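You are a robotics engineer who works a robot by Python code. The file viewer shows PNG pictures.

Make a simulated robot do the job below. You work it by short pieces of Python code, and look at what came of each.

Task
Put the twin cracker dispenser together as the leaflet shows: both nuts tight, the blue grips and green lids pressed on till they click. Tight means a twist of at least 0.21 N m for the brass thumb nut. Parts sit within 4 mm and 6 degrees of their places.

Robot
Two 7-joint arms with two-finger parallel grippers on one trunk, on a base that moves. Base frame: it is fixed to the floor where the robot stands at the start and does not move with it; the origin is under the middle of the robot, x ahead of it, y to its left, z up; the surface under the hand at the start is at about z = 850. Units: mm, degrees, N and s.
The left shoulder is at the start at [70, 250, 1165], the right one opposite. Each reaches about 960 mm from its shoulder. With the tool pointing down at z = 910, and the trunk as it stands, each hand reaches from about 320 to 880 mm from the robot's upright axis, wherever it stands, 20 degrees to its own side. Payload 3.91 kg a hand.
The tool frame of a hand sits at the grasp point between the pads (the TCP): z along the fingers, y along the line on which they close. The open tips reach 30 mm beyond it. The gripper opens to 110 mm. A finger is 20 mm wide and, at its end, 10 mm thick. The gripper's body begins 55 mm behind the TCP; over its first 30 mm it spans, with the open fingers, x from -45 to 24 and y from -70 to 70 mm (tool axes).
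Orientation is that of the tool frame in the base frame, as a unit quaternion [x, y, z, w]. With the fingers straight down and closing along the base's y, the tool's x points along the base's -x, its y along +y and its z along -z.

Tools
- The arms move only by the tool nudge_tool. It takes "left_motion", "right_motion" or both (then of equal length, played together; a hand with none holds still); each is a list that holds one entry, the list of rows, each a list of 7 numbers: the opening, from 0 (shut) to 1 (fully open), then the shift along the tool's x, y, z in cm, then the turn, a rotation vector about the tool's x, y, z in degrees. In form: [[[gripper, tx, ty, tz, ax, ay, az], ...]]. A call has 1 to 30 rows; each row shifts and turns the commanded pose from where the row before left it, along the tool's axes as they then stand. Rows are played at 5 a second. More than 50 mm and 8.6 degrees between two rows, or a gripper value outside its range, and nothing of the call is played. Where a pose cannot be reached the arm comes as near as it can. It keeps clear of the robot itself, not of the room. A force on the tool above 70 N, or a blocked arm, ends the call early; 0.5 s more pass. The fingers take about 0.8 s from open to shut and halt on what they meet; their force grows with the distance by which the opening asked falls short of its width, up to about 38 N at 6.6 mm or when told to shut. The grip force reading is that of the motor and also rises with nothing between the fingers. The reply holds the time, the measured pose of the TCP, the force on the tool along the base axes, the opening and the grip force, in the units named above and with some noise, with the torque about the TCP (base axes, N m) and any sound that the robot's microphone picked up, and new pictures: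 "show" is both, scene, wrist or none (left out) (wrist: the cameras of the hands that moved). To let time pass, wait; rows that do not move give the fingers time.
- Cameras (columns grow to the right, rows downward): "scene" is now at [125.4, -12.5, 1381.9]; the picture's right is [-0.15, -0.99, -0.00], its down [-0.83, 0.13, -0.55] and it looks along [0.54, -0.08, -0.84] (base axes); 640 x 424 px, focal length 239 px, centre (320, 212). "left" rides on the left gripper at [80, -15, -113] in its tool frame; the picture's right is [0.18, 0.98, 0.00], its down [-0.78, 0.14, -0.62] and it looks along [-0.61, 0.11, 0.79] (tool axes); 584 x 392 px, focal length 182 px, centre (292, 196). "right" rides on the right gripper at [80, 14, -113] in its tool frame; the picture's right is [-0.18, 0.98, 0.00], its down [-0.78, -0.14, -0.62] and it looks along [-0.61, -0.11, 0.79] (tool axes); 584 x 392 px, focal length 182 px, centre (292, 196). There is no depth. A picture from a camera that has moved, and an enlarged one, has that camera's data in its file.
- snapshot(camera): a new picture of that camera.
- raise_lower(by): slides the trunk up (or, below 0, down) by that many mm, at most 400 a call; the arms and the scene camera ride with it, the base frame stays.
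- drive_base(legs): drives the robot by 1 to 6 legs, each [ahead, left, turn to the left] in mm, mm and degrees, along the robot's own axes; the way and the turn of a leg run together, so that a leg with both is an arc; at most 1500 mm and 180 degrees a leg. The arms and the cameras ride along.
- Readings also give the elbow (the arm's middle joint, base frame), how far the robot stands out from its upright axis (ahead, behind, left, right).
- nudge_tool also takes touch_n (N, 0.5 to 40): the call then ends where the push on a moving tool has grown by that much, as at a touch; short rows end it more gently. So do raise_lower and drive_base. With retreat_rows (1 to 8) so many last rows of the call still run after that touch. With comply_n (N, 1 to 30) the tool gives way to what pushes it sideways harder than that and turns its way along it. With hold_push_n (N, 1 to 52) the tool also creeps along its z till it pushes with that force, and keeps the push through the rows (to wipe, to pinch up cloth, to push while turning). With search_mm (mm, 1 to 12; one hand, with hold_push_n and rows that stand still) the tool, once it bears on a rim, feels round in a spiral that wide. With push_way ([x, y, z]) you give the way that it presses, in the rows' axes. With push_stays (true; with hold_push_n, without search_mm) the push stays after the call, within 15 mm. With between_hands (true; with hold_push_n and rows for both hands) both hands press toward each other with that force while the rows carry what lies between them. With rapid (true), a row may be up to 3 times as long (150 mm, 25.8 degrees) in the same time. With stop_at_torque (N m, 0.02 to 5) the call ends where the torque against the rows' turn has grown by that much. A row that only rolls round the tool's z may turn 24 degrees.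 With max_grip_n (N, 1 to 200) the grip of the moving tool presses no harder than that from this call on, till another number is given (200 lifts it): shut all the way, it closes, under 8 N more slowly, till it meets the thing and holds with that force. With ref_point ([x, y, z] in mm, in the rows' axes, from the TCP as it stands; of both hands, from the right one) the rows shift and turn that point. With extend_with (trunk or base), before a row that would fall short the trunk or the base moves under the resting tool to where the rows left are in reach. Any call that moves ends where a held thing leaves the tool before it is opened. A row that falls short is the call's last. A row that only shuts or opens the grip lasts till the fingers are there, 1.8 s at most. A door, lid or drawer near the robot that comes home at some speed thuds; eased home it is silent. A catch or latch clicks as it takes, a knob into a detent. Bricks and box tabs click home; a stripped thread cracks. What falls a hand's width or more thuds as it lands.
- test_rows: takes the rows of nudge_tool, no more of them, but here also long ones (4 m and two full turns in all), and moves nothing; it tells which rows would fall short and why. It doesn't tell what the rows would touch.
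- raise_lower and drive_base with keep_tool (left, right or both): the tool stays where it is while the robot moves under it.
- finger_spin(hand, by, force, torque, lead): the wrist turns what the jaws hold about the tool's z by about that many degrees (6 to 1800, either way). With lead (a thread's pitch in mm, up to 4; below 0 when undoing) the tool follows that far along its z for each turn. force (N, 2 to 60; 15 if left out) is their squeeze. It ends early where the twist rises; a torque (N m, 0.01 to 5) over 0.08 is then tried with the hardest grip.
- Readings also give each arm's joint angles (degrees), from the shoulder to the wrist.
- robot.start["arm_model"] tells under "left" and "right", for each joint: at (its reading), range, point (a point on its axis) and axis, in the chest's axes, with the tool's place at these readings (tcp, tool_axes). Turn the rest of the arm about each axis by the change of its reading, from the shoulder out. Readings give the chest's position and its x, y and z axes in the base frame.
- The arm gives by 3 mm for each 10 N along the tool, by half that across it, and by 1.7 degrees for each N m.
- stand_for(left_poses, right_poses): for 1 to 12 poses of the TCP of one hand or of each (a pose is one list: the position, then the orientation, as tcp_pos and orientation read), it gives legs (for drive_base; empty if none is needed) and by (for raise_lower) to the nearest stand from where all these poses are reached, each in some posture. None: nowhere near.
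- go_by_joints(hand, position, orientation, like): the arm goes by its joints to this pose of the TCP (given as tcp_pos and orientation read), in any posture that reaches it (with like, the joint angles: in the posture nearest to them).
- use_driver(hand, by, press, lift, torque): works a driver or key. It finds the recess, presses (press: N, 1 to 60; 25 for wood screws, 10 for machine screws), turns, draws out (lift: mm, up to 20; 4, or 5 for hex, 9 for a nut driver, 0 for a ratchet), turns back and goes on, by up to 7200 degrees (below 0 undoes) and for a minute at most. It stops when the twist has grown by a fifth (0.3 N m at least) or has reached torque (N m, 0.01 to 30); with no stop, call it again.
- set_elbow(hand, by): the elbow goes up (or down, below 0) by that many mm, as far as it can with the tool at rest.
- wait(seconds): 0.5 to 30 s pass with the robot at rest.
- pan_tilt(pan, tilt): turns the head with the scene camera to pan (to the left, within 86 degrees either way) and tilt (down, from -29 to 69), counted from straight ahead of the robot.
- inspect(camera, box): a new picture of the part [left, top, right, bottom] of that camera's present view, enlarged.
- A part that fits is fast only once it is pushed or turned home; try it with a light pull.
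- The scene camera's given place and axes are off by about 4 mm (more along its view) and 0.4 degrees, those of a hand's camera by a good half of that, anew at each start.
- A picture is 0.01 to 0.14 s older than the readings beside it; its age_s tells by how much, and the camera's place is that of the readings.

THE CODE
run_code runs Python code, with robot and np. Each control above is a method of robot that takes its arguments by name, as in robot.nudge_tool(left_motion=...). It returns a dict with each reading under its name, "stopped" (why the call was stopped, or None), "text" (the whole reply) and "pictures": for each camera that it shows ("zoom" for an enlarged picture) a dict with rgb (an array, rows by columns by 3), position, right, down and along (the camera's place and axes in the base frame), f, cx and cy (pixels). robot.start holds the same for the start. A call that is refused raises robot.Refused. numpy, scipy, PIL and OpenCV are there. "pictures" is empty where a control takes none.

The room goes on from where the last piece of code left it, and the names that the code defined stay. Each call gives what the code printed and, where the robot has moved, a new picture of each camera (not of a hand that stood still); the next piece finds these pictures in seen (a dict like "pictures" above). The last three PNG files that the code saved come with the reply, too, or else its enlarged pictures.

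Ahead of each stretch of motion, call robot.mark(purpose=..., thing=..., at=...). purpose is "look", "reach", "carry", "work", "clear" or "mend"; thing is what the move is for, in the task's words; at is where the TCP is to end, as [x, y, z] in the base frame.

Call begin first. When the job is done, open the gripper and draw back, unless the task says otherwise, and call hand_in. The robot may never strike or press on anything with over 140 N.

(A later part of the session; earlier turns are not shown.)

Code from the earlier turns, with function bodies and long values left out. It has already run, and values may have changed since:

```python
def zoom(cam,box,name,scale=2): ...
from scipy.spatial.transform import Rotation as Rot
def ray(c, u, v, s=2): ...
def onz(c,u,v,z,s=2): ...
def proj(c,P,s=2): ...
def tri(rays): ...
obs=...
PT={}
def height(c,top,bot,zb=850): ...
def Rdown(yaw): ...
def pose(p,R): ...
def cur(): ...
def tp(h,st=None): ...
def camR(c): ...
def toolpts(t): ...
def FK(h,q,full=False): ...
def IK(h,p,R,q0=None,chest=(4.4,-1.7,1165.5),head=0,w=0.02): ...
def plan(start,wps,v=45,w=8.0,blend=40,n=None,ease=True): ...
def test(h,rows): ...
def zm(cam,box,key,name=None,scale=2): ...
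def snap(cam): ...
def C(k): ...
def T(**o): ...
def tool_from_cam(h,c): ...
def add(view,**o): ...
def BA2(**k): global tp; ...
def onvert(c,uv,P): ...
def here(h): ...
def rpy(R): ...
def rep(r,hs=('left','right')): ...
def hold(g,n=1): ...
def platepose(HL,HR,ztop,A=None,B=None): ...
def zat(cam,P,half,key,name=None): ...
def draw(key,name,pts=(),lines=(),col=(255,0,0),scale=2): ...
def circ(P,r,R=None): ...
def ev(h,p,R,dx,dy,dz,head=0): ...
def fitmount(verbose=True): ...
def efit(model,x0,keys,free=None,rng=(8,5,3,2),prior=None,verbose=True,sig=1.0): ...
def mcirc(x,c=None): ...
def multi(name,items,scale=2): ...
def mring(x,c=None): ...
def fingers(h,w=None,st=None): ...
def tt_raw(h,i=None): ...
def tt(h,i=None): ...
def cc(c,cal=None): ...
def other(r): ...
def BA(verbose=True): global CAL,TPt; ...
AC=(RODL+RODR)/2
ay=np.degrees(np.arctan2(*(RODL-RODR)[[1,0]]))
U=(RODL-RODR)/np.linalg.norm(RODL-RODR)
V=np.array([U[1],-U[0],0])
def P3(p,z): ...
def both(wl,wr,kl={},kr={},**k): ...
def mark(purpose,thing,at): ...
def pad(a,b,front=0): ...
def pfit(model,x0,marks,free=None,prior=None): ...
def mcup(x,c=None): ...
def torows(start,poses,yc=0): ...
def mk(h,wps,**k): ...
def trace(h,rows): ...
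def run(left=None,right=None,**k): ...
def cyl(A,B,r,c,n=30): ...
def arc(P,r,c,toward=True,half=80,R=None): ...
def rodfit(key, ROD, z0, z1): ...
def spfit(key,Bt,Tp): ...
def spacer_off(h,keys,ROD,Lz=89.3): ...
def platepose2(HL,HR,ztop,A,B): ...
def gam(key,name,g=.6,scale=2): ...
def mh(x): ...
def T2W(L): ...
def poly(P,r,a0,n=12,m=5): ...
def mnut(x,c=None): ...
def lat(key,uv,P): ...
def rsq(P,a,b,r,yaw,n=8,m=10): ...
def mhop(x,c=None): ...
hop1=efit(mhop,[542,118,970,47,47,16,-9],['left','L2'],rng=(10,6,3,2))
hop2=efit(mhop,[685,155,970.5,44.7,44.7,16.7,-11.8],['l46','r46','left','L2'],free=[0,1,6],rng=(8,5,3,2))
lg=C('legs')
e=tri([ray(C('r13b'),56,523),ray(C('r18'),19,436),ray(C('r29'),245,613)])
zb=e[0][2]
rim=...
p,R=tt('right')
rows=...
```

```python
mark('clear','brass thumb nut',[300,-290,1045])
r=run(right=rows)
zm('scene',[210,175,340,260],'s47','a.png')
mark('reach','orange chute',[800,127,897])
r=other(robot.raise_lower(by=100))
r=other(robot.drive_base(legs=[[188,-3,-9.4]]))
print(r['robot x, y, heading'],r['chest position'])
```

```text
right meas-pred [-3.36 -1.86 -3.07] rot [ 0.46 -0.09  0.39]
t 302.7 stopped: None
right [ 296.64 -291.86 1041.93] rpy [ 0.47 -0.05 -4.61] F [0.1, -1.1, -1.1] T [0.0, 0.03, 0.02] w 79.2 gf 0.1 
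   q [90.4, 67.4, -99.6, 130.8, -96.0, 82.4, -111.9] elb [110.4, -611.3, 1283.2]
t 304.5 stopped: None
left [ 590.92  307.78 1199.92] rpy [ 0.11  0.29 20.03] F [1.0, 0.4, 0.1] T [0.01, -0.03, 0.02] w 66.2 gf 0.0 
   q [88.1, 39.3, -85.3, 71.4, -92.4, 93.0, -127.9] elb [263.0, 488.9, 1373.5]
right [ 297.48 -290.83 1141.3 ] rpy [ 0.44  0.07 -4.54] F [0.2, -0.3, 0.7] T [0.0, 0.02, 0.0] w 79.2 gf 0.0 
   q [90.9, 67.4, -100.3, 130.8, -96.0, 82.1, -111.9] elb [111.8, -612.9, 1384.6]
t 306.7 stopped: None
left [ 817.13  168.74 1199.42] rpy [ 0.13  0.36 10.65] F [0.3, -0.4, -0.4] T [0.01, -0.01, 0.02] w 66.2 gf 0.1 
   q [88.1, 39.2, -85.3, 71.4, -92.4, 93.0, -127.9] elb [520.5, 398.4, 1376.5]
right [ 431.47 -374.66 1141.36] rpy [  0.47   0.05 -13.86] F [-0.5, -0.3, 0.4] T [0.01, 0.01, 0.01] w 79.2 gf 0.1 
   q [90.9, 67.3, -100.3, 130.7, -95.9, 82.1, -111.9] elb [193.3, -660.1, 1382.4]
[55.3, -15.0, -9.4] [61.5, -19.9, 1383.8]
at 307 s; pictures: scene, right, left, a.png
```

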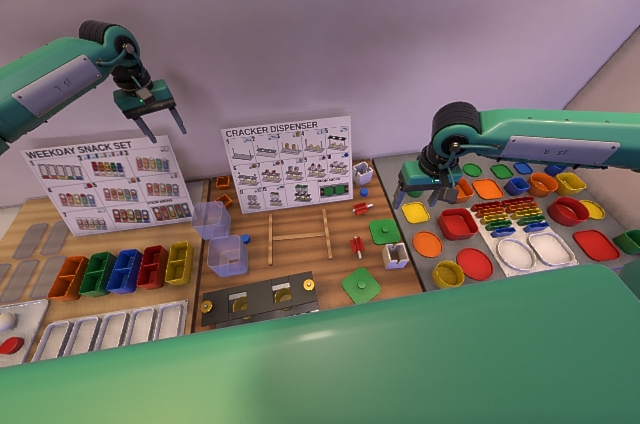

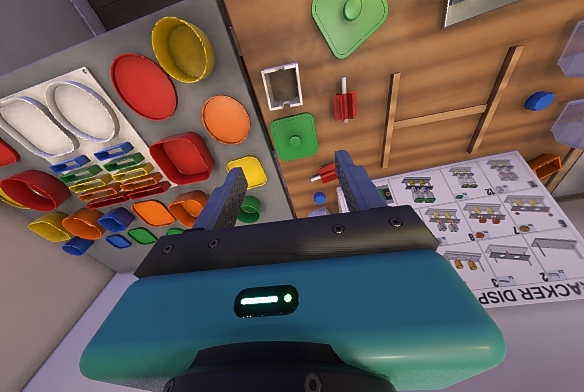

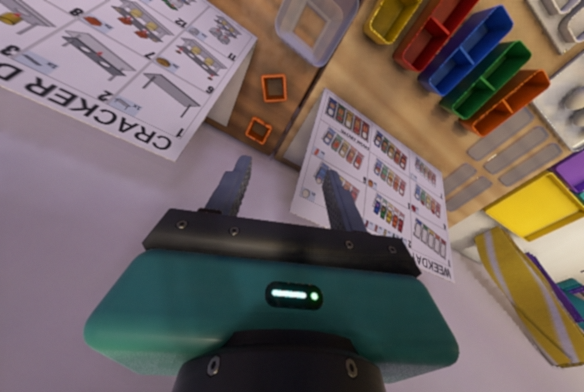

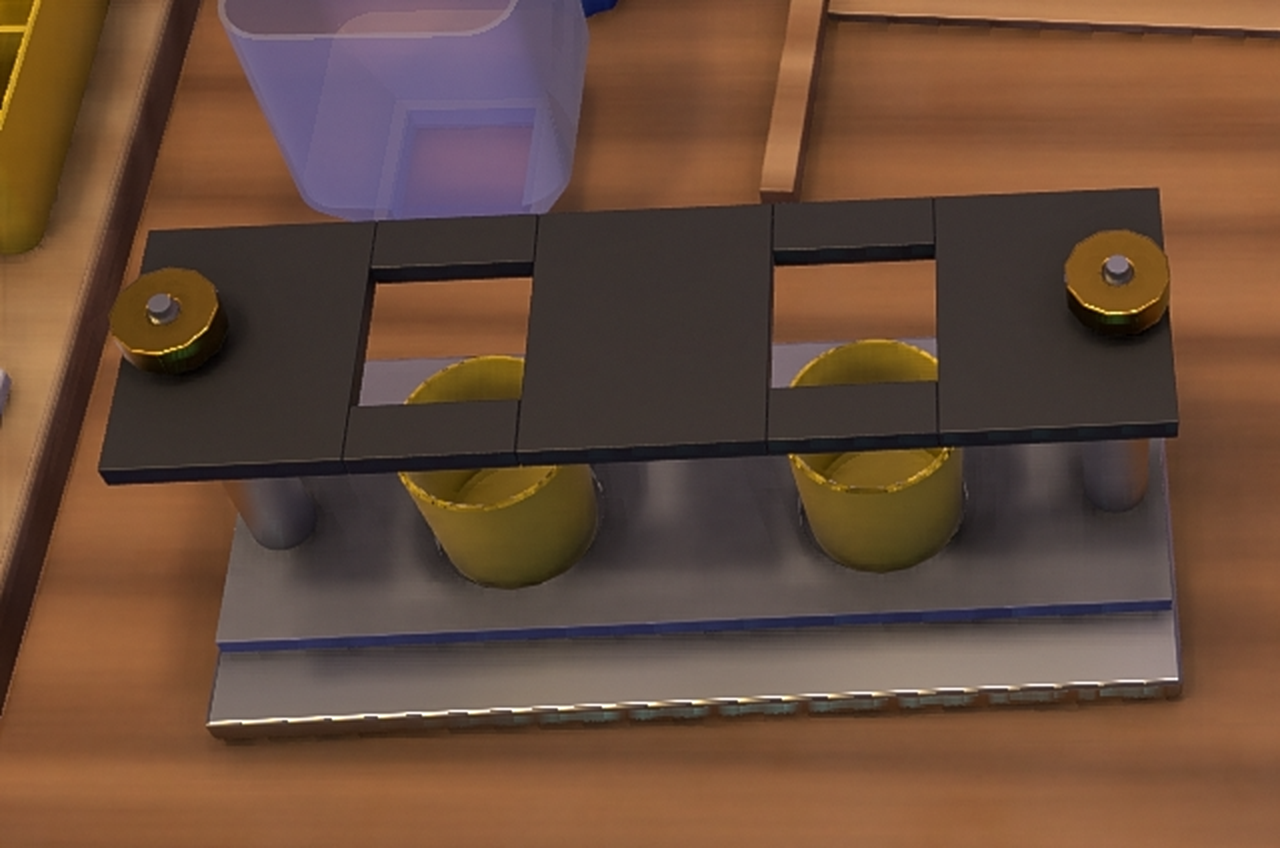

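```python
zm('left',[150,0,380,225],'l50','a.png'); zm('scene',[150,115,275,240],'s50','b.png'); zm('left',[225,60,315,155],'l50b','c.png')
```

```text
at 307 s; pictures: a.png, b.png, c.png
```

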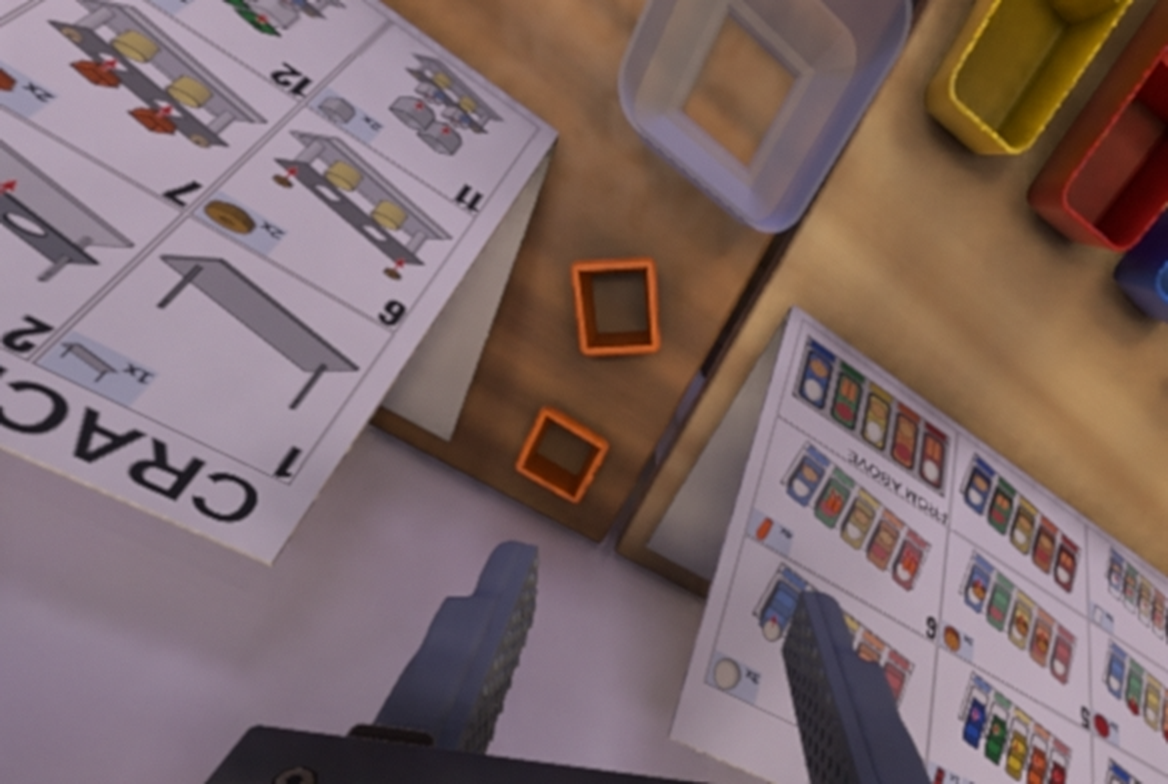

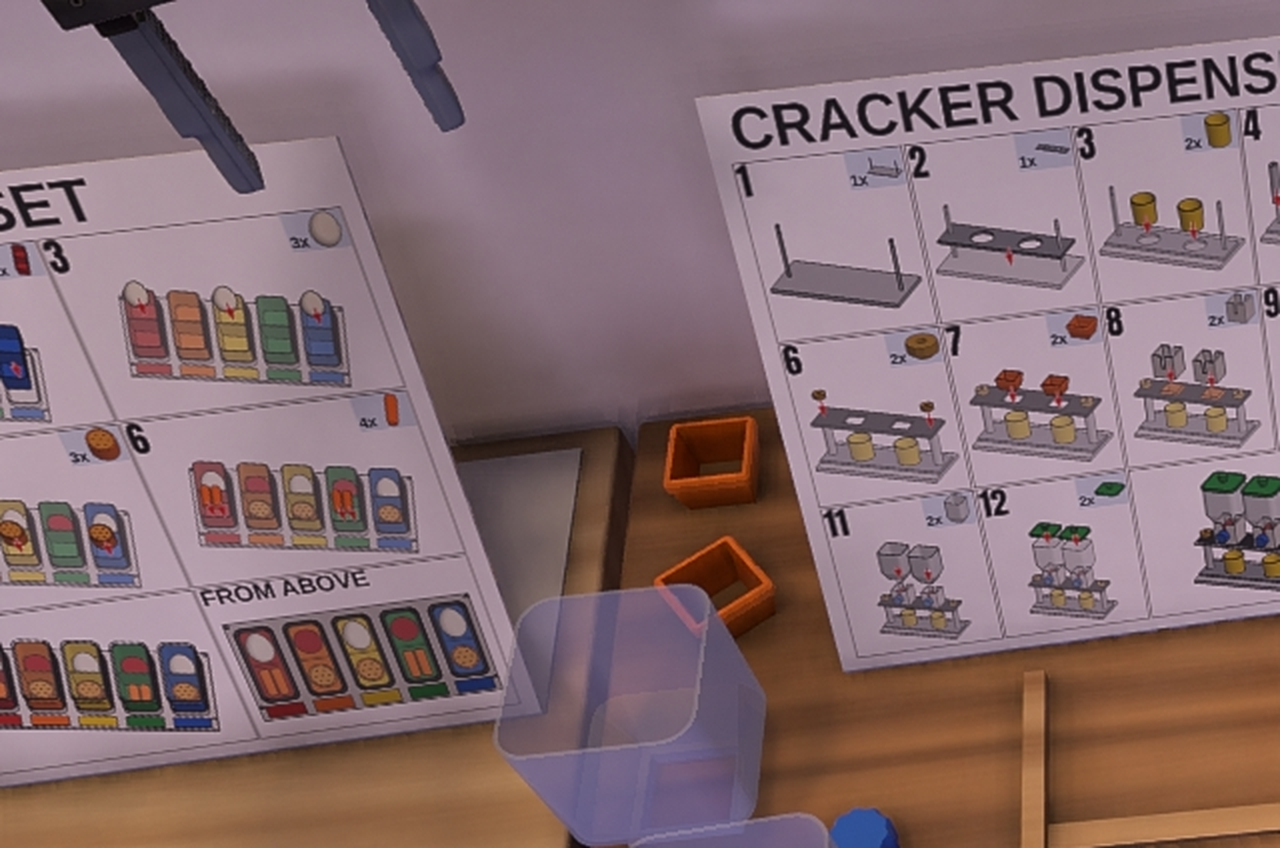

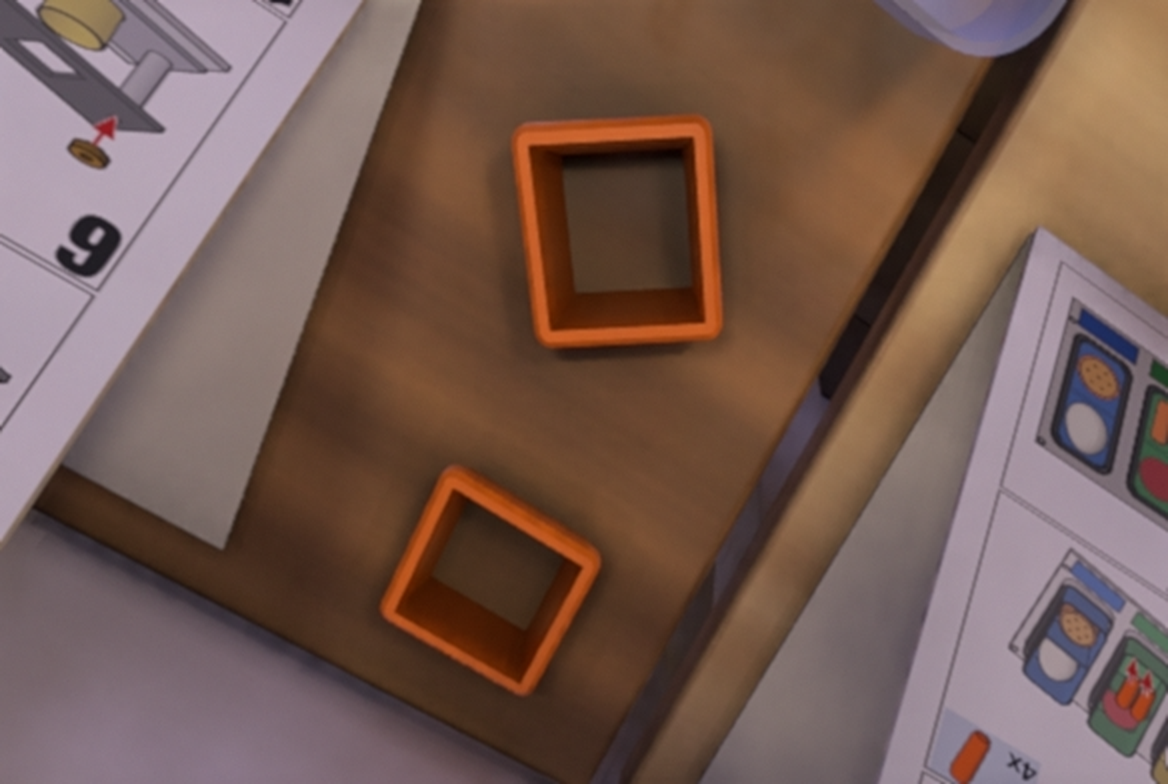

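```python
zm('scene',[205,168,245,215],'s50b','a.png')
LF={'1T':T(l50=(271,566),s50=(695,99)),'1B':T(l50=(557,133),s50=(845,671),l46=(468,396)),'2T':T(l50=(671,739),s50=(337,137)),'2B':T(l50=(792,307),s50=(541,712),l46=(742,563))}
print(LF); LF={k:v[0] for k,v in LF.items()}
for z in (876,878,880):
  for nm,uvs in (('c1',[(528,146),(693,137),(705,322),(550,331)]),('c2',[(456,489),(583,567),(521,679),(397,609)])):
    q=np.array([onz(C('l50b'),*uv,z) for uv in uvs]); print(z,nm,q.mean(0),[round(np.linalg.norm(q[i]-q[i-1]),1) for i in range(4)],np.degrees(np.arctan2(*(q[3]-q[0]+q[2]-q[1])[[1,0]])).round(1))
for nm,uvs in (('c1b',[(563,155),(683,151),(693,288),(574,293)]),('c2b',[(467,500),(567,559),(528,633),(432,577)])):
    q=np.array([onz(C('l50b'),*uv,850) for uv in uvs]); print(nm,q.mean(0),[round(np.linalg.norm(q[i]-q[i-1]),1) for i in range(4)])
print('table back',onz(C('l50'),603,545,850),onz(C('l50'),372,425,850))
# hand body size
p,R=tt('left'); c=cc(snap('left'))
for uv in [(85,332),(458,352)]:
    o,d=ray(c,*uv,1); o=R.inv().apply(o-p); d=R.inv().apply(d); print([ (o+d*(x-o[0])/d[0]).round(1) for x in (14,18,22)])
```

```text
{'1T': (array([ 884.04,   45.23, 1112.54]), [0.7, 0.7]), '1B': (array([735.22,  69.99, 853.14]), [0.82, 0.83, 1.46]), '2T': (array([ 914.86,  205.84, 1108.89]), [0.54, 0.54]), '2B': (array([763.25, 230.45, 849.97]), [1.25, 0.36, 1.16])}
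876 c1 [800.15 126.15 876.  ] [np.float64(40.8), np.float64(40.7), np.float64(40.6), np.float64(40.8)] 23.6
876 c2 [897.75 117.71 876.  ] [np.float64(39.6), np.float64(40.0), np.float64(39.2), np.float64(40.1)] -11.7
878 c1 [799.86 126.22 878.  ] [np.float64(40.7), np.float64(40.5), np.float64(40.4), np.float64(40.6)] 23.6
878 c2 [897.02 117.82 878.  ] [np.float64(39.5), np.float64(39.8), np.float64(39.0), np.float64(39.9)] -11.7
880 c1 [799.58 126.29 880.  ] [np.float64(40.5), np.float64(40.3), np.float64(40.2), np.float64(40.4)] 23.6
880 c2 [896.29 117.93 880.  ] [np.float64(39.3), np.float64(39.6), np.float64(38.8), np.float64(39.7)] -11.7
c1b [799.97 126.57 850.  ] [np.float64(31.9), np.float64(31.4), np.float64(31.6), np.float64(32.7)]
c2b [900.45 117.43 850.  ] [np.float64(26.2), np.float64(33.0), np.float64(26.6), np.float64(32.6)]
table back [962.46 164.49 850.  ] [933.03 -14.07 850.  ]
[array([ 14. , -57.5, -98.1]), array([ 18. , -54.9, -99. ]), array([  22. ,  -52.3, -100. ])]
[array([ 14. ,  59.8, -97.8]), array([ 18. ,  55.7, -98.8]), array([ 22. ,  51.6, -99.7])]
at 307 s; pictures: a.png
```

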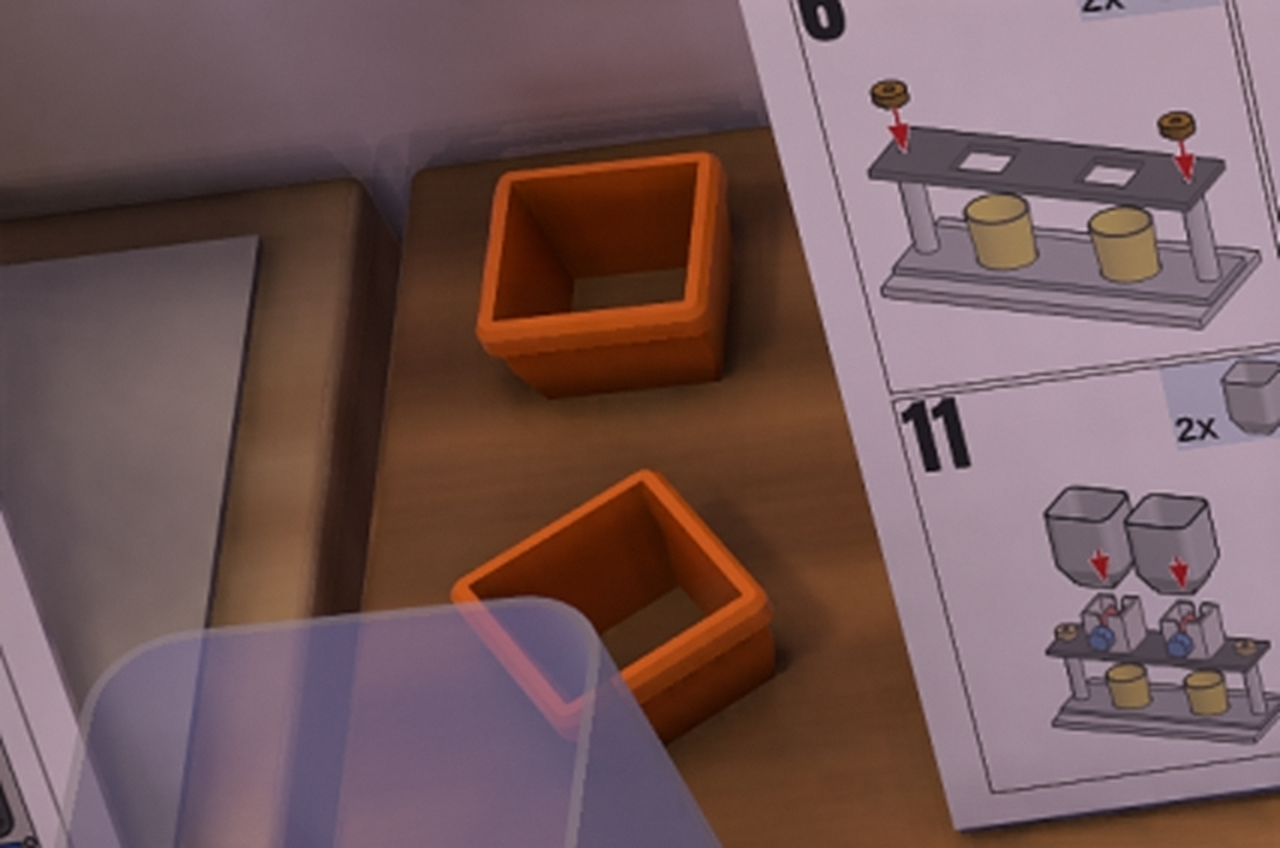

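```python
CH={}
for nm,a,b in (('c1',[(528,146),(693,137),(705,322),(550,331)],[(741,594),(567,705),(471,591),(642,484)]),('c2',[(456,489),(583,567),(521,679),(397,609)],[(684,301),(495,321),(512,181),(698,163)])):
    q=np.array([T(l50b=u,s50b=v)[0] for u,v in zip(a,b)]); CH[nm]=q.mean(0); print(nm,q.mean(0),q[:,2],np.degrees(np.arctan2(*(q[3]-q[0]+q[2]-q[1])[[1,0]])).round(1))
zt=(CH['c1'][2]+CH['c2'][2])/2
cn=CH['c2']; fw=np.array([np.cos(np.radians(-11.5)),np.sin(np.radians(-11.5)),0])
for uv in [(590,313),(590,324),(590,338),(590,347)]:
    o,d=ray(C('s50b'),*uv); t=((cn-25*fw)-o)@fw/(d@fw); print(uv,(o+d*t)[2]-zt)
def boxd(P,lo,hi,r=0):
    lo=np.array(lo)+r;hi=np.array(hi)-r; q=np.maximum(lo-P,P-hi); return np.linalg.norm(np.maximum(q,0),axis=1)+np.minimum(q.max(1),0)-r
def cyld(P,r,z0,z1):
    q=np.stack([np.hypot(P[:,0],P[:,1])-r,np.maximum(z0-P[:,2],P[:,2]-z1)],1); return np.linalg.norm(np.maximum(q,0),axis=1)+np.minimum(q.max(1),0)
def hand_d(h,p,R,w,OB,parts=False,fing=True):
    cy=-15 if h=='left' else 14; res={}
    for nm,P in OB.items():
        Q=R.inv().apply(P-p); Q=Q[np.linalg.norm(Q-[0,0,-100],axis=1)<260]
        if not len(Q): continue
        A=Q*[1,1,1]; A[:,1]=np.abs(A[:,1])
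        ds={'fing':np.minimum(boxd(A,[-10,w/2,0],[10,w/2+10,30]),boxd(A,[-12,w/2,-62],[12,w/2+17,0])),'rail':boxd(Q,[-23,-55,-75],[23,55,-55]),'body':boxd(Q,[-24,-60,-106],[24,60,-72],6),
            'back':boxd(Q,[-45,-30,-128],[-20,30,-66]),'ring':cyld(Q,39,-165,-100),'cam':boxd(Q,[74,cy-18,-148],[110,cy+18,-103],6),'brk':boxd(Q,[30,cy-12,-145],[80,cy+8,-112]),'wrist':np.linalg.norm(Q-[0,0,-190],axis=1)-62}
        if not fing: del ds['fing']
        k=min(ds,key=lambda k:ds[k].min()); res[nm]=(round(float(ds[k].min()),1),k)
    return res if parts else min([v[0] for v in res.values()]+[999])
def quad(A,B,D,n=60,m=60): return (np.array(A)+(np.array(B)-A)*np.linspace(0,1,n)[:,None,None]+(np.array(D)-A)*np.linspace(0,1,m)[None,:,None]).reshape(-1,3)
lat_=np.array([.167,.986,0]); OB={}
OB['leaf1']=quad(LF['1B'],LF['1T'],LF['1B']-421*lat_,80,90); OB['leaf2']=quad(LF['2B'],LF['2T'],LF['2B']+200*lat_,80,40)
OB['wall']=quad([962.5+.165*200,164.5+200,850],[962.5-.165*800,164.5-800,850],[962.5+.165*200,164.5+200,1350],160,80)
def hopcloud(x): return np.vstack([rsq(P3(x,z),45,45,16,x[6]) for z in np.arange(885,972,5)])
OB['hop2']=hopcloud(hop2); OB['hop1']=hopcloud(hop1)
def Rtilt(yaw,tilt): return Rdown(yaw)*Rot.from_euler('y',-tilt,degrees=True)   # tilt>0: wrist leans to the camera's side
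print(Rtilt(0,15).apply([0,0,1]))
for nm,y0 in (('c1',23.6),('c2',-11.6)):
    for dy in (0,5,-5):
        for tl in (-15,-10,-5,0,10,15,20,25):
            R_=Rtilt(y0+dy,tl); p_=P3(CH[nm],zt-5)-R_.apply([0,0,27]); 
            if dy==0: print(nm,y0+dy,tl,hand_d('left',p_,R_,66,OB,True))
```

```text
c1 [800.05 126.52 875.89] [877.17 876.41 874.61 875.37] 23.6
c2 [897.5  117.82 876.46] [875.57 875.59 877.95 876.71] -11.8
(590, 313) 4.903480253170528
(590, 324) 1.4093813875741716
(590, 338) -3.0686308744809594
(590, 347) -5.965847928263543
[ 0.26  0.   -0.97]
c1 23.6 -15 {'leaf1': (25.4, 'body'), 'leaf2': (11.4, 'wrist'), 'wall': (45.0, 'wrist'), 'hop2': (39.3, 'fing'), 'hop1': (161.2, 'cam')}
c1 23.6 -10 {'leaf1': (17.4, 'body'), 'leaf2': (27.6, 'wrist'), 'wall': (60.5, 'wrist'), 'hop2': (33.6, 'rail'), 'hop1': (148.3, 'cam')}
c1 23.6 -5 {'leaf1': (10.7, 'body'), 'leaf2': (35.6, 'rail'), 'wall': (76.3, 'wrist'), 'hop2': (27.1, 'rail'), 'hop1': (135.5, 'cam')}
c1 23.6 0 {'leaf1': (5.5, 'body'), 'leaf2': (41.3, 'rail'), 'wall': (92.1, 'wrist'), 'hop2': (20.6, 'body'), 'hop1': (123.0, 'cam')}
c1 23.6 10 {'leaf1': (1.0, 'rail'), 'leaf2': (50.9, 'fing'), 'wall': (114.2, 'back'), 'hop2': (5.3, 'body'), 'hop1': (100.2, 'cam')}
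c1 23.6 15 {'leaf1': (1.0, 'rail'), 'leaf2': (52.2, 'fing'), 'wall': (121.5, 'back'), 'hop2': (-2.3, 'body'), 'hop1': (89.6, 'cam')}
c1 23.6 20 {'leaf1': (0.0, 'rail'), 'leaf2': (53.6, 'fing'), 'wall': (122.0, 'fing'), 'hop2': (-7.9, 'body'), 'hop1': (78.2, 'cam')}
c1 23.6 25 {'leaf1': (0.0, 'rail'), 'leaf2': (55.1, 'fing'), 'wall': (122.1, 'fing'), 'hop2': (-14.0, 'body'), 'hop1': (67.5, 'cam')}
c2 -11.6 -15 {'leaf1': (35.2, 'wrist'), 'leaf2': (47.9, 'wrist'), 'wall': (-59.0, 'wrist'), 'hop2': (113.5, 'cam')}
c2 -11.6 -10 {'leaf1': (24.7, 'wrist'), 'leaf2': (38.4, 'wrist'), 'wall': (-43.1, 'wrist'), 'hop2': (98.7, 'cam')}
c2 -11.6 -5 {'leaf1': (17.1, 'wrist'), 'leaf2': (31.8, 'wrist'), 'wall': (-24.2, 'wrist'), 'hop2': (83.7, 'cam')}
c2 -11.6 0 {'leaf1': (13.0, 'wrist'), 'leaf2': (28.0, 'wrist'), 'wall': (-5.4, 'wrist'), 'hop2': (68.8, 'cam')}
c2 -11.6 10 {'leaf1': (15.2, 'wrist'), 'leaf2': (29.0, 'wrist'), 'wall': (27.2, 'back'), 'hop2': (40.2, 'cam')}
c2 -11.6 15 {'leaf1': (20.2, 'wrist'), 'leaf2': (31.8, 'body'), 'wall': (36.1, 'back'), 'hop2': (27.6, 'cam')}
c2 -11.6 20 {'leaf1': (19.1, 'body'), 'leaf2': (29.0, 'body'), 'wall': (44.5, 'fing'), 'hop2': (15.0, 'cam')}
c2 -11.6 25 {'leaf1': (17.3, 'body'), 'leaf2': (27.3, 'body'), 'wall': (44.6, 'fing'), 'hop2': (1.4, 'cam'), 'hop1': (135.1, 'cam')}
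at 307 s; pictures: none, as the robot has not moved
```

```python
def chk(h,wps,w=None,ob=None,fing=True,**k):
    s=here(h); P=plan(s,wps,**dict(k,v=8,w=2)); ob=ob or OB
    d=[hand_d(h,p,R,g*110 if w is None else w,ob,fing=fing) for p,R,g in P]; i=int(np.argmin(d))
    print('min clearance',d[i],'at',P[i][0].round(0),{a:b for a,b in hand_d(h,P[i][0],P[i][1],P[i][2]*110 if w is None else w,ob,True,fing).items() if b[0]<d[i]+15}); return d[i]
R1=Rtilt(23.6,-10); g1=P3(CH['c1'],869.5)-R1.apply([0,0,30]); print(g1)
wps=[(g1+[-5,5,160],R1,.6),(g1+[0,0,35],R1,.6)]
chk('left',wps+[(g1,R1,.6)]); rows=mk('left',wps,v=32); test('left',rows)
```

```text
[804.83 128.61 899.04]
min clearance 15.8 at [805. 129. 916.] {'leaf1': (15.8, 'body')}
left 10 rows: every row is in reach
at 307 s; pictures: scene
```

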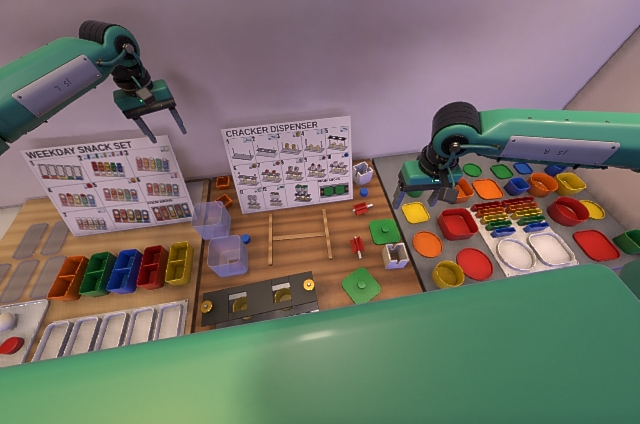

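```python
r=run(left=rows)
zm('left',[225,100,355,205],'l51','a.png')
def sqm(P,a,yaw,m=8,R=None):
    c=np.array([[a,a,0],[-a,a,0],[-a,-a,0],[a,-a,0],[a,a,0]],float); Rz=R or Rot.from_euler('z',yaw,degrees=True); c=np.array(P)+Rz.apply(c)
    return [c[i]+(c[i+1]-c[i])*np.linspace(.1,.9,m)[:,None] for i in range(4)]
def msq(x,c=None): return sqm(x[:3],x[3],x[4])
y=efit(msq,[*CH['c1'][:2],876.2,20.2,23.6],['l51'],free=[0,1,3,4],rng=(8,5,3,2)); print(y[:3]-CH['c1']); multi('b.png',[('l51',msq(y))])
print(hand_d('left',*tt('left'),66,OB,True))
```

```text
left meas-pred [-1.52  0.58  0.99] rot [-0.1  -0.04  0.22]
t 309.4 stopped: None
left [803.43 129.14 934.95] rpy [-0.12 10.   23.8 ] F [0.1, 0.1, 0.4] T [0.0, 0.03, 0.01] w 66.2 gf 0.2 
   q [67.7, 26.1, -87.3, 48.7, -92.1, 76.8, -125.5] elb [526.9, 317.4, 1246.0]
[799.91 126.84 876.2   20.72  23.69] med 0.2
[-0.14  0.32  0.31]
{'leaf1': (17.0, 'rail'), 'leaf2': (36.3, 'back'), 'wall': (61.8, 'wrist'), 'hop2': (36.0, 'fing'), 'hop1': (163.9, 'cam')}
at 309 s; pictures: scene, left, a.png, b.png
```

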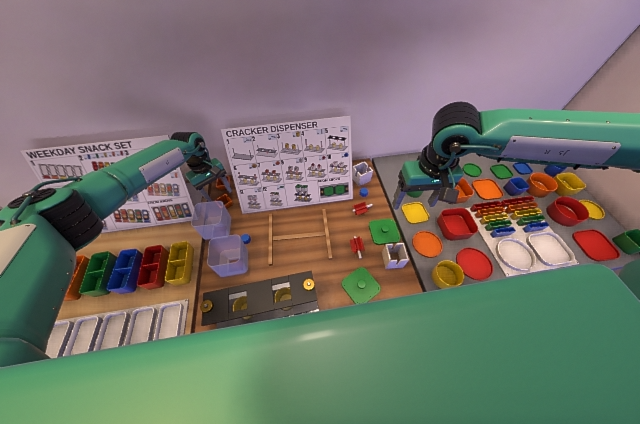

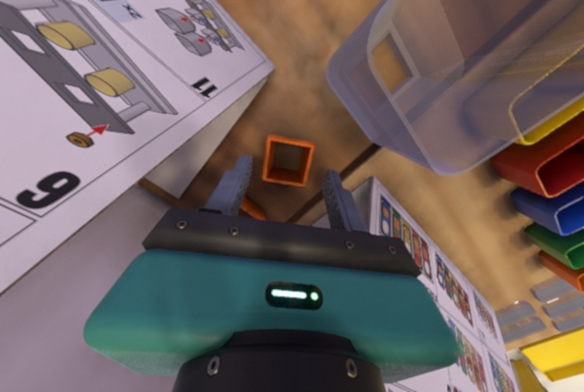

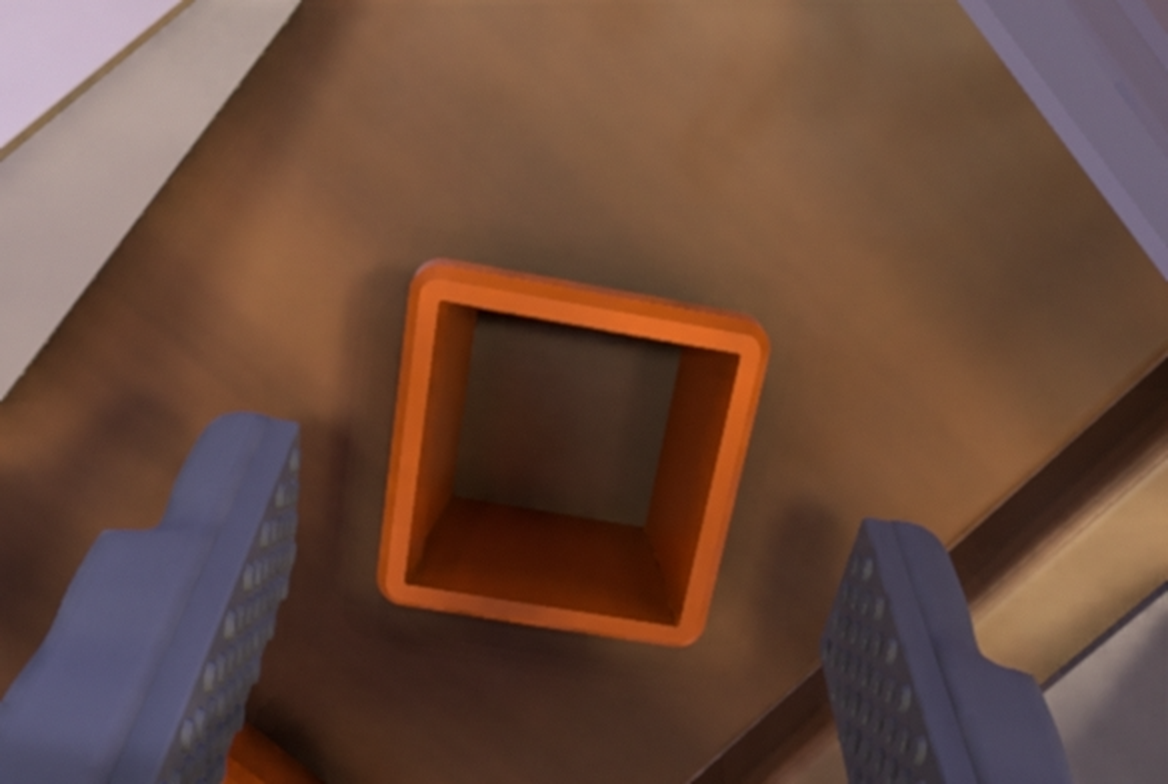

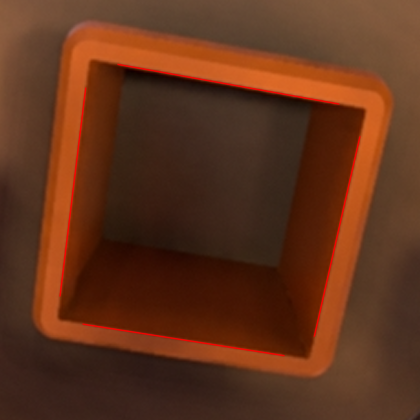

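```python
R1=Rtilt(23.7,-10); g1=P3(y,869.0)-R1.apply([0,0,30])
r=run(left=mk('left',[(g1,tt('left')[1],.6)],v=14)+hold(.6)+hold(0),max_grip_n=20)
zm('left',[225,110,355,215],'l52','a.png'); p,R=tt('left')
y=efit(msq,[*y[:2],876.2,20.7,23.7],['l52'],free=[0,1,2,4],rng=(12,8,5,3,2)); multi('b.png',[('l52',msq(y))])
HP=R.inv().apply(y[:3]-p); HRt=R.inv()*Rot.from_euler('z',y[4],degrees=True); print(HP)
```

```text
left meas-pred [0.85 0.25 0.6 ] rot [ 0.26  0.18 -0.21]
t 311.9 stopped: None
left [805.21 129.09 898.92] rpy [ 0.2  10.06 23.65] F [-0.5, 0.7, 0.7] T [-0.02, -0.01, 0.02] w 48.3 gf 16.8 
   q [65.3, 22.8, -87.4, 41.9, -92.1, 74.6, -129.1] elb [525.7, 294.7, 1228.5]
[800.58 127.48 876.51  20.7   23.38] med 0.19
[ 0.9   0.3  22.93]
at 312 s; pictures: scene, left, a.png, b.png
```

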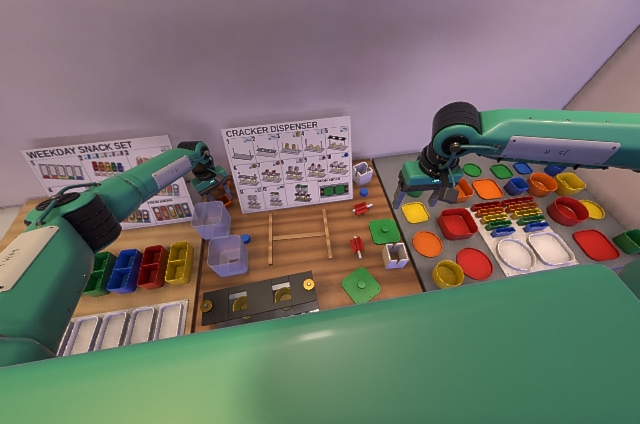

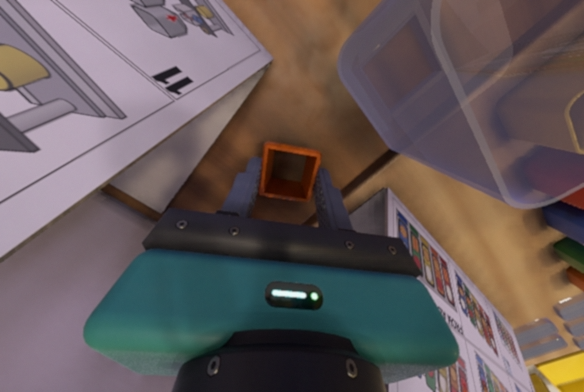

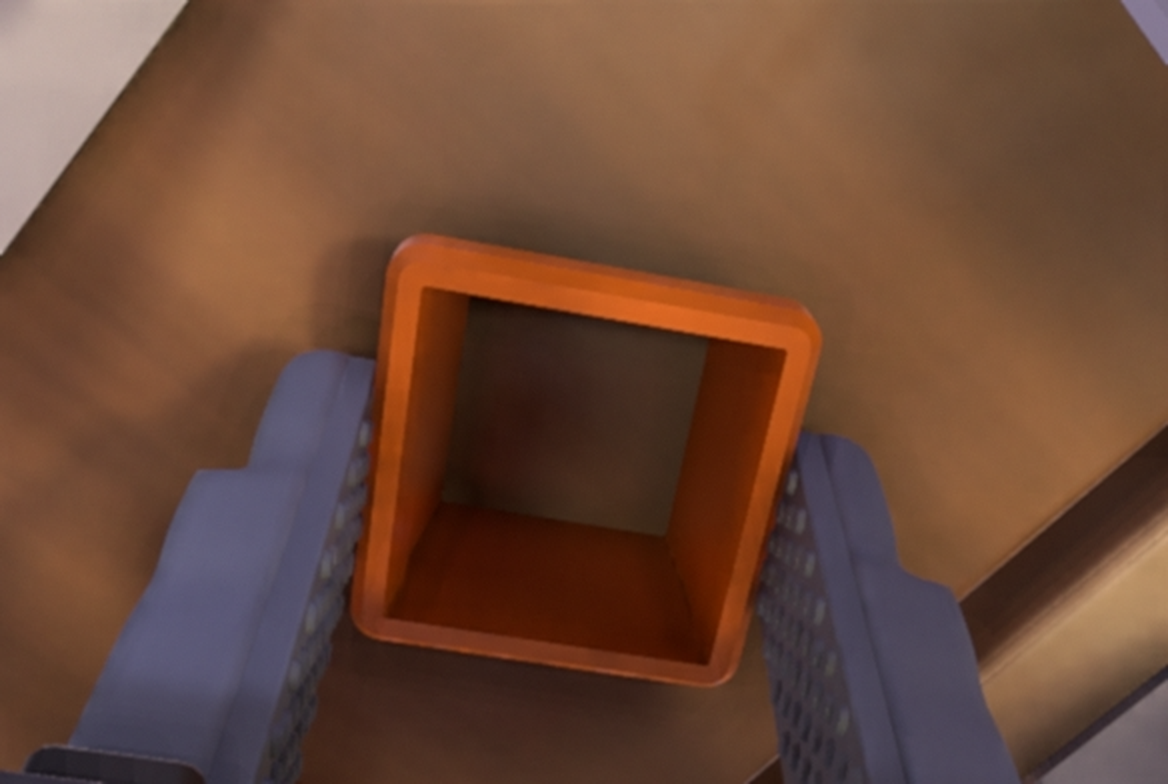

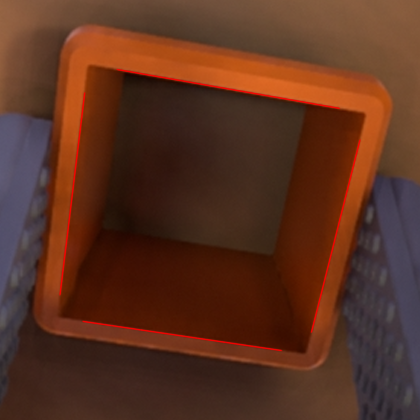

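```python
ZP=964.4
zm('scene',[195,265,325,330],'s52')
SQ={}
for nm,s in (('L',1),('R',-1)):
    SQ[nm]=efit(msq,[*(AC+s*55.8*U)[:2],ZP,23,ay],['s47','s52'],free=[0,1,3,4],rng=(3,2)); print((SQ[nm][:3]-AC)@U,(SQ[nm][:3]-AC)@V)
multi('a.png',[(k,msq(SQ[n])) for n in 'LR' for k in ('s47','s52')])
def placepose(P,yaw,HP,HRt):
    R=Rot.from_euler('z',yaw,degrees=True)*HRt.inv(); return np.array(P)-R.apply(HP),R
pt,Rt=placepose(P3(SQ['R'],ZP+26+3),ay,HP,HRt); print(pt,rpy(Rt))
wps=[(P3(p,1065),R,0),(np.array([640,100,1065.]),Rtilt(45,-10),0),(P3(pt,1062),Rt,0),(pt,Rt,0)]
chk('left',wps,w=50,blend=[35,50,25,0]); rows=mk('left',wps,v=42,blend=[35,50,25,0]); test('left',rows); print(trace('left',rows).round(0))
```

```text
[387.88 102.66 964.4   22.96  83.34] med 0.15
54.94058236036064 0.09402554574645448
[374.64  -6.97 964.4   22.51  83.35] med 0.2
-55.48432337168535 0.10534666889339202
[ 375.58   -2.16 1015.81] [ 0.2  10.06 83.37]
min clearance 16.1 at [805. 129. 919.] {'leaf1': (16.1, 'body')}
left 17 rows: every row is in reach
[[ 805.  129.  920.]
 [ 805.  129.  961.]
 [ 805.  129. 1002.]
 [ 804.  129. 1044.]
 [ 772.  123. 1065.]
 [ 731.  116. 1065.]
 [ 691.  109. 1065.]
 [ 650.  100. 1065.]
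 [ 611.   88. 1065.]
 [ 572.   74. 1064.]
 [ 533.   59. 1064.]
 [ 495.   44. 1063.]
 [ 456.   29. 1063.]
 [ 417.   14. 1062.]
 [ 384.    1. 1058.]
 [ 376.   -2. 1030.]
 [ 376.   -2. 1016.]]
at 312 s; pictures: scene, a.png
```

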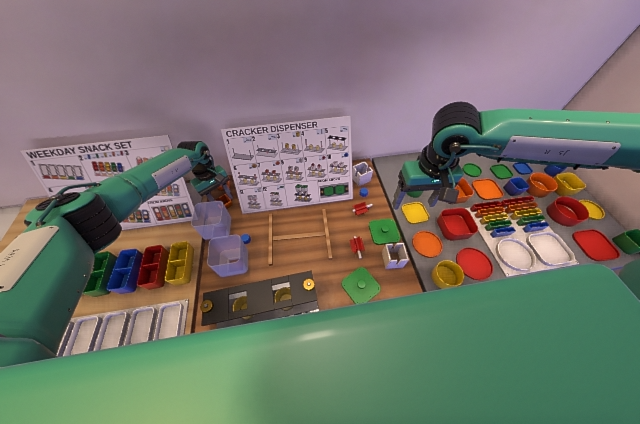

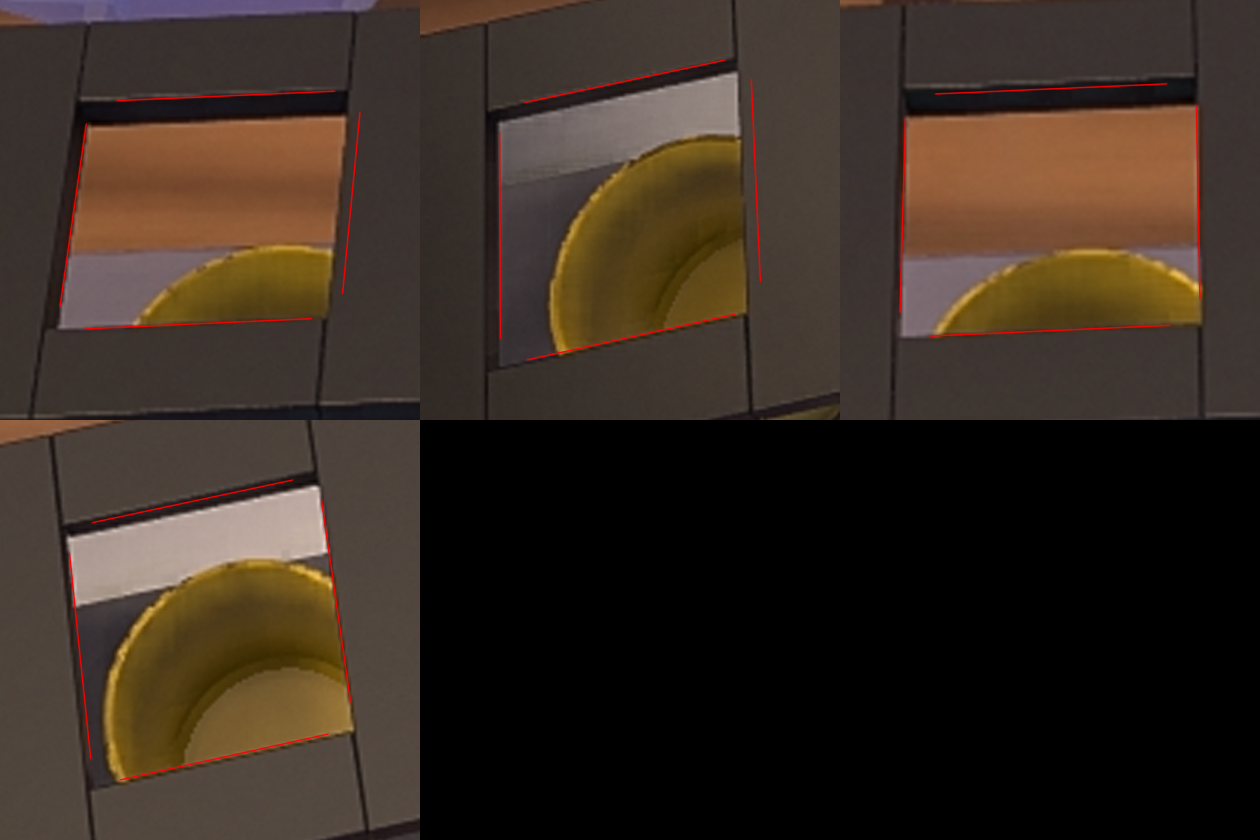

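```python
SQ={'L':P3(AC+56.9*U+.3*V,ZP),'R':P3(AC-55.1*U+.4*V,ZP)}
mark('carry','orange chute into the right square hole',P3(pt,993))
r=run(left=rows)
p,R=tt('left'); zm('left',[205,95,375,215],'l53'); top=p+R.apply(HP)
draw('l53','a.png',lines=sqm(top,20.7,0,R=R*HRt)+[(L,(0,255,0)) for L in sqm(SQ['R'],23,ay)+sqm(SQ['R'],40,ay)]); print(top-SQ['R'])
```

```text
left meas-pred [ 0.06  2.51 -1.11] rot [-0.19  0.04  0.17]
t 315.7 stopped: None
left [ 375.63    0.14 1014.8 ] rpy [ 0.22 10.25 83.54] F [-0.8, -0.7, -0.2] T [0.0, -0.01, -0.04] w 47.9 gf 17.1 
   q [58.1, 36.7, -95.2, 135.0, -127.3, 81.2, 12.0] elb [480.6, 389.8, 1204.0]
[-0.29  1.88 28.  ]
at 316 s; pictures: scene, left, a.png
```

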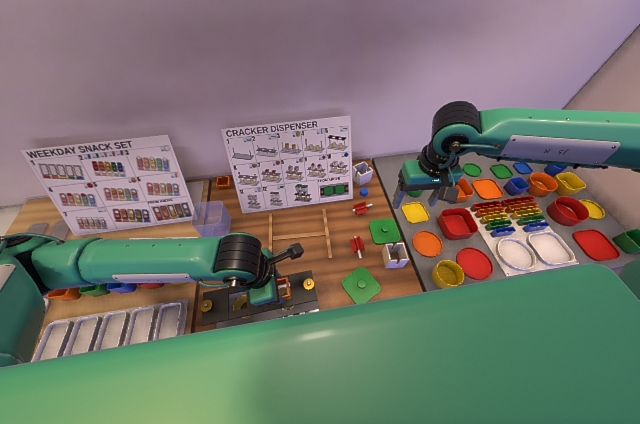

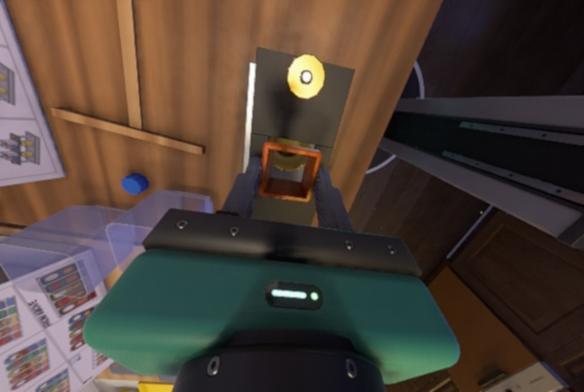

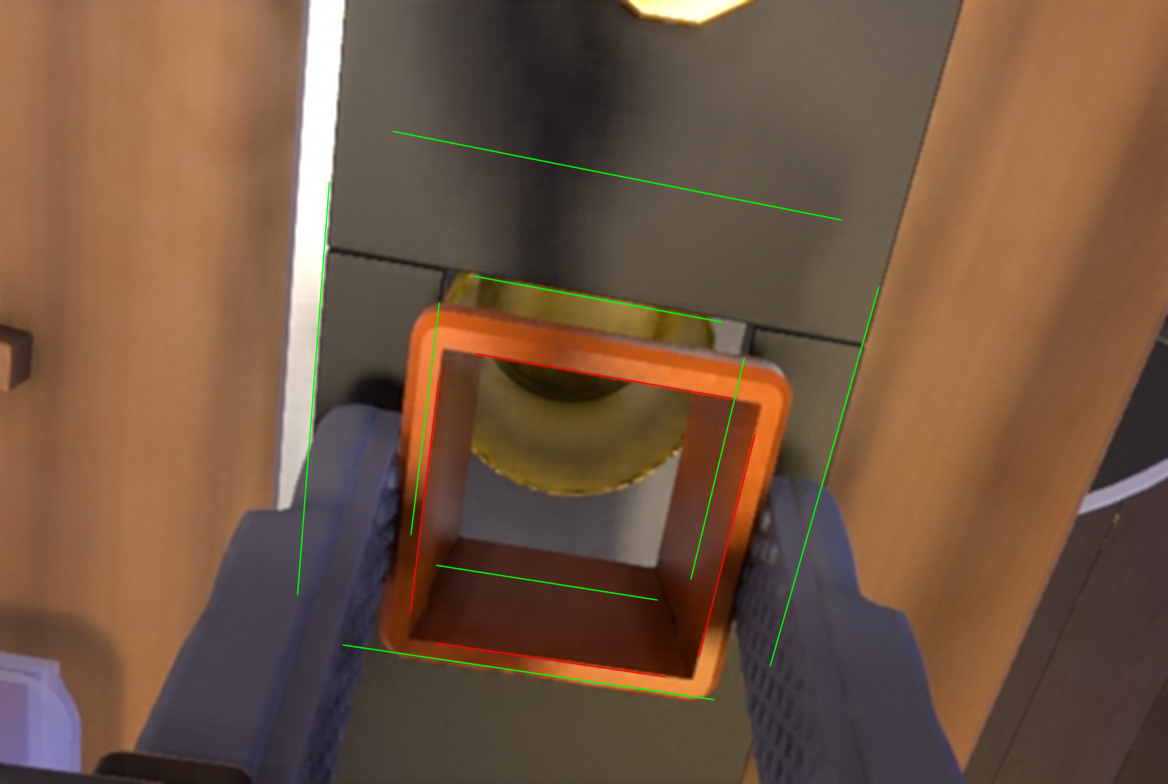

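```python
d=np.array([-.4,-2.0,0])
rows=torows(here('left'),[(p+d*f-[0,0,z],R,0) for z,f in ((4,.6),(9,1),(14,1),(17.5,1),(20,1),(22,1))])
r=run(left=rows,touch_n=3)
p,R=tt('left'); print('top',p+R.apply(HP)-SQ['R']); zm('left',[205,95,375,215],'l54','a.png')
```

```text
left meas-pred [-0.25  0.08  5.74] rot [ 0.19 -0.18 -0.11]
t 317.3 stopped: stopped in row 6 (left hand): the force on the tool changed by as much as was asked; the commanded pose now lies on the row's line, as far along as the tool got
left [374.99  -1.78 998.54] rpy [ 0.06 10.04 83.41] F [-0.1, 1.8, -0.5] T [0.01, 0.01, -0.04] w 47.9 gf 18.6 
   q [56.6, 36.1, -96.2, 133.3, -129.4, 80.4, 11.5] elb [475.6, 386.8, 1196.8]
top [-0.87  0.03 11.72]
at 317 s; pictures: scene, left, a.png
```

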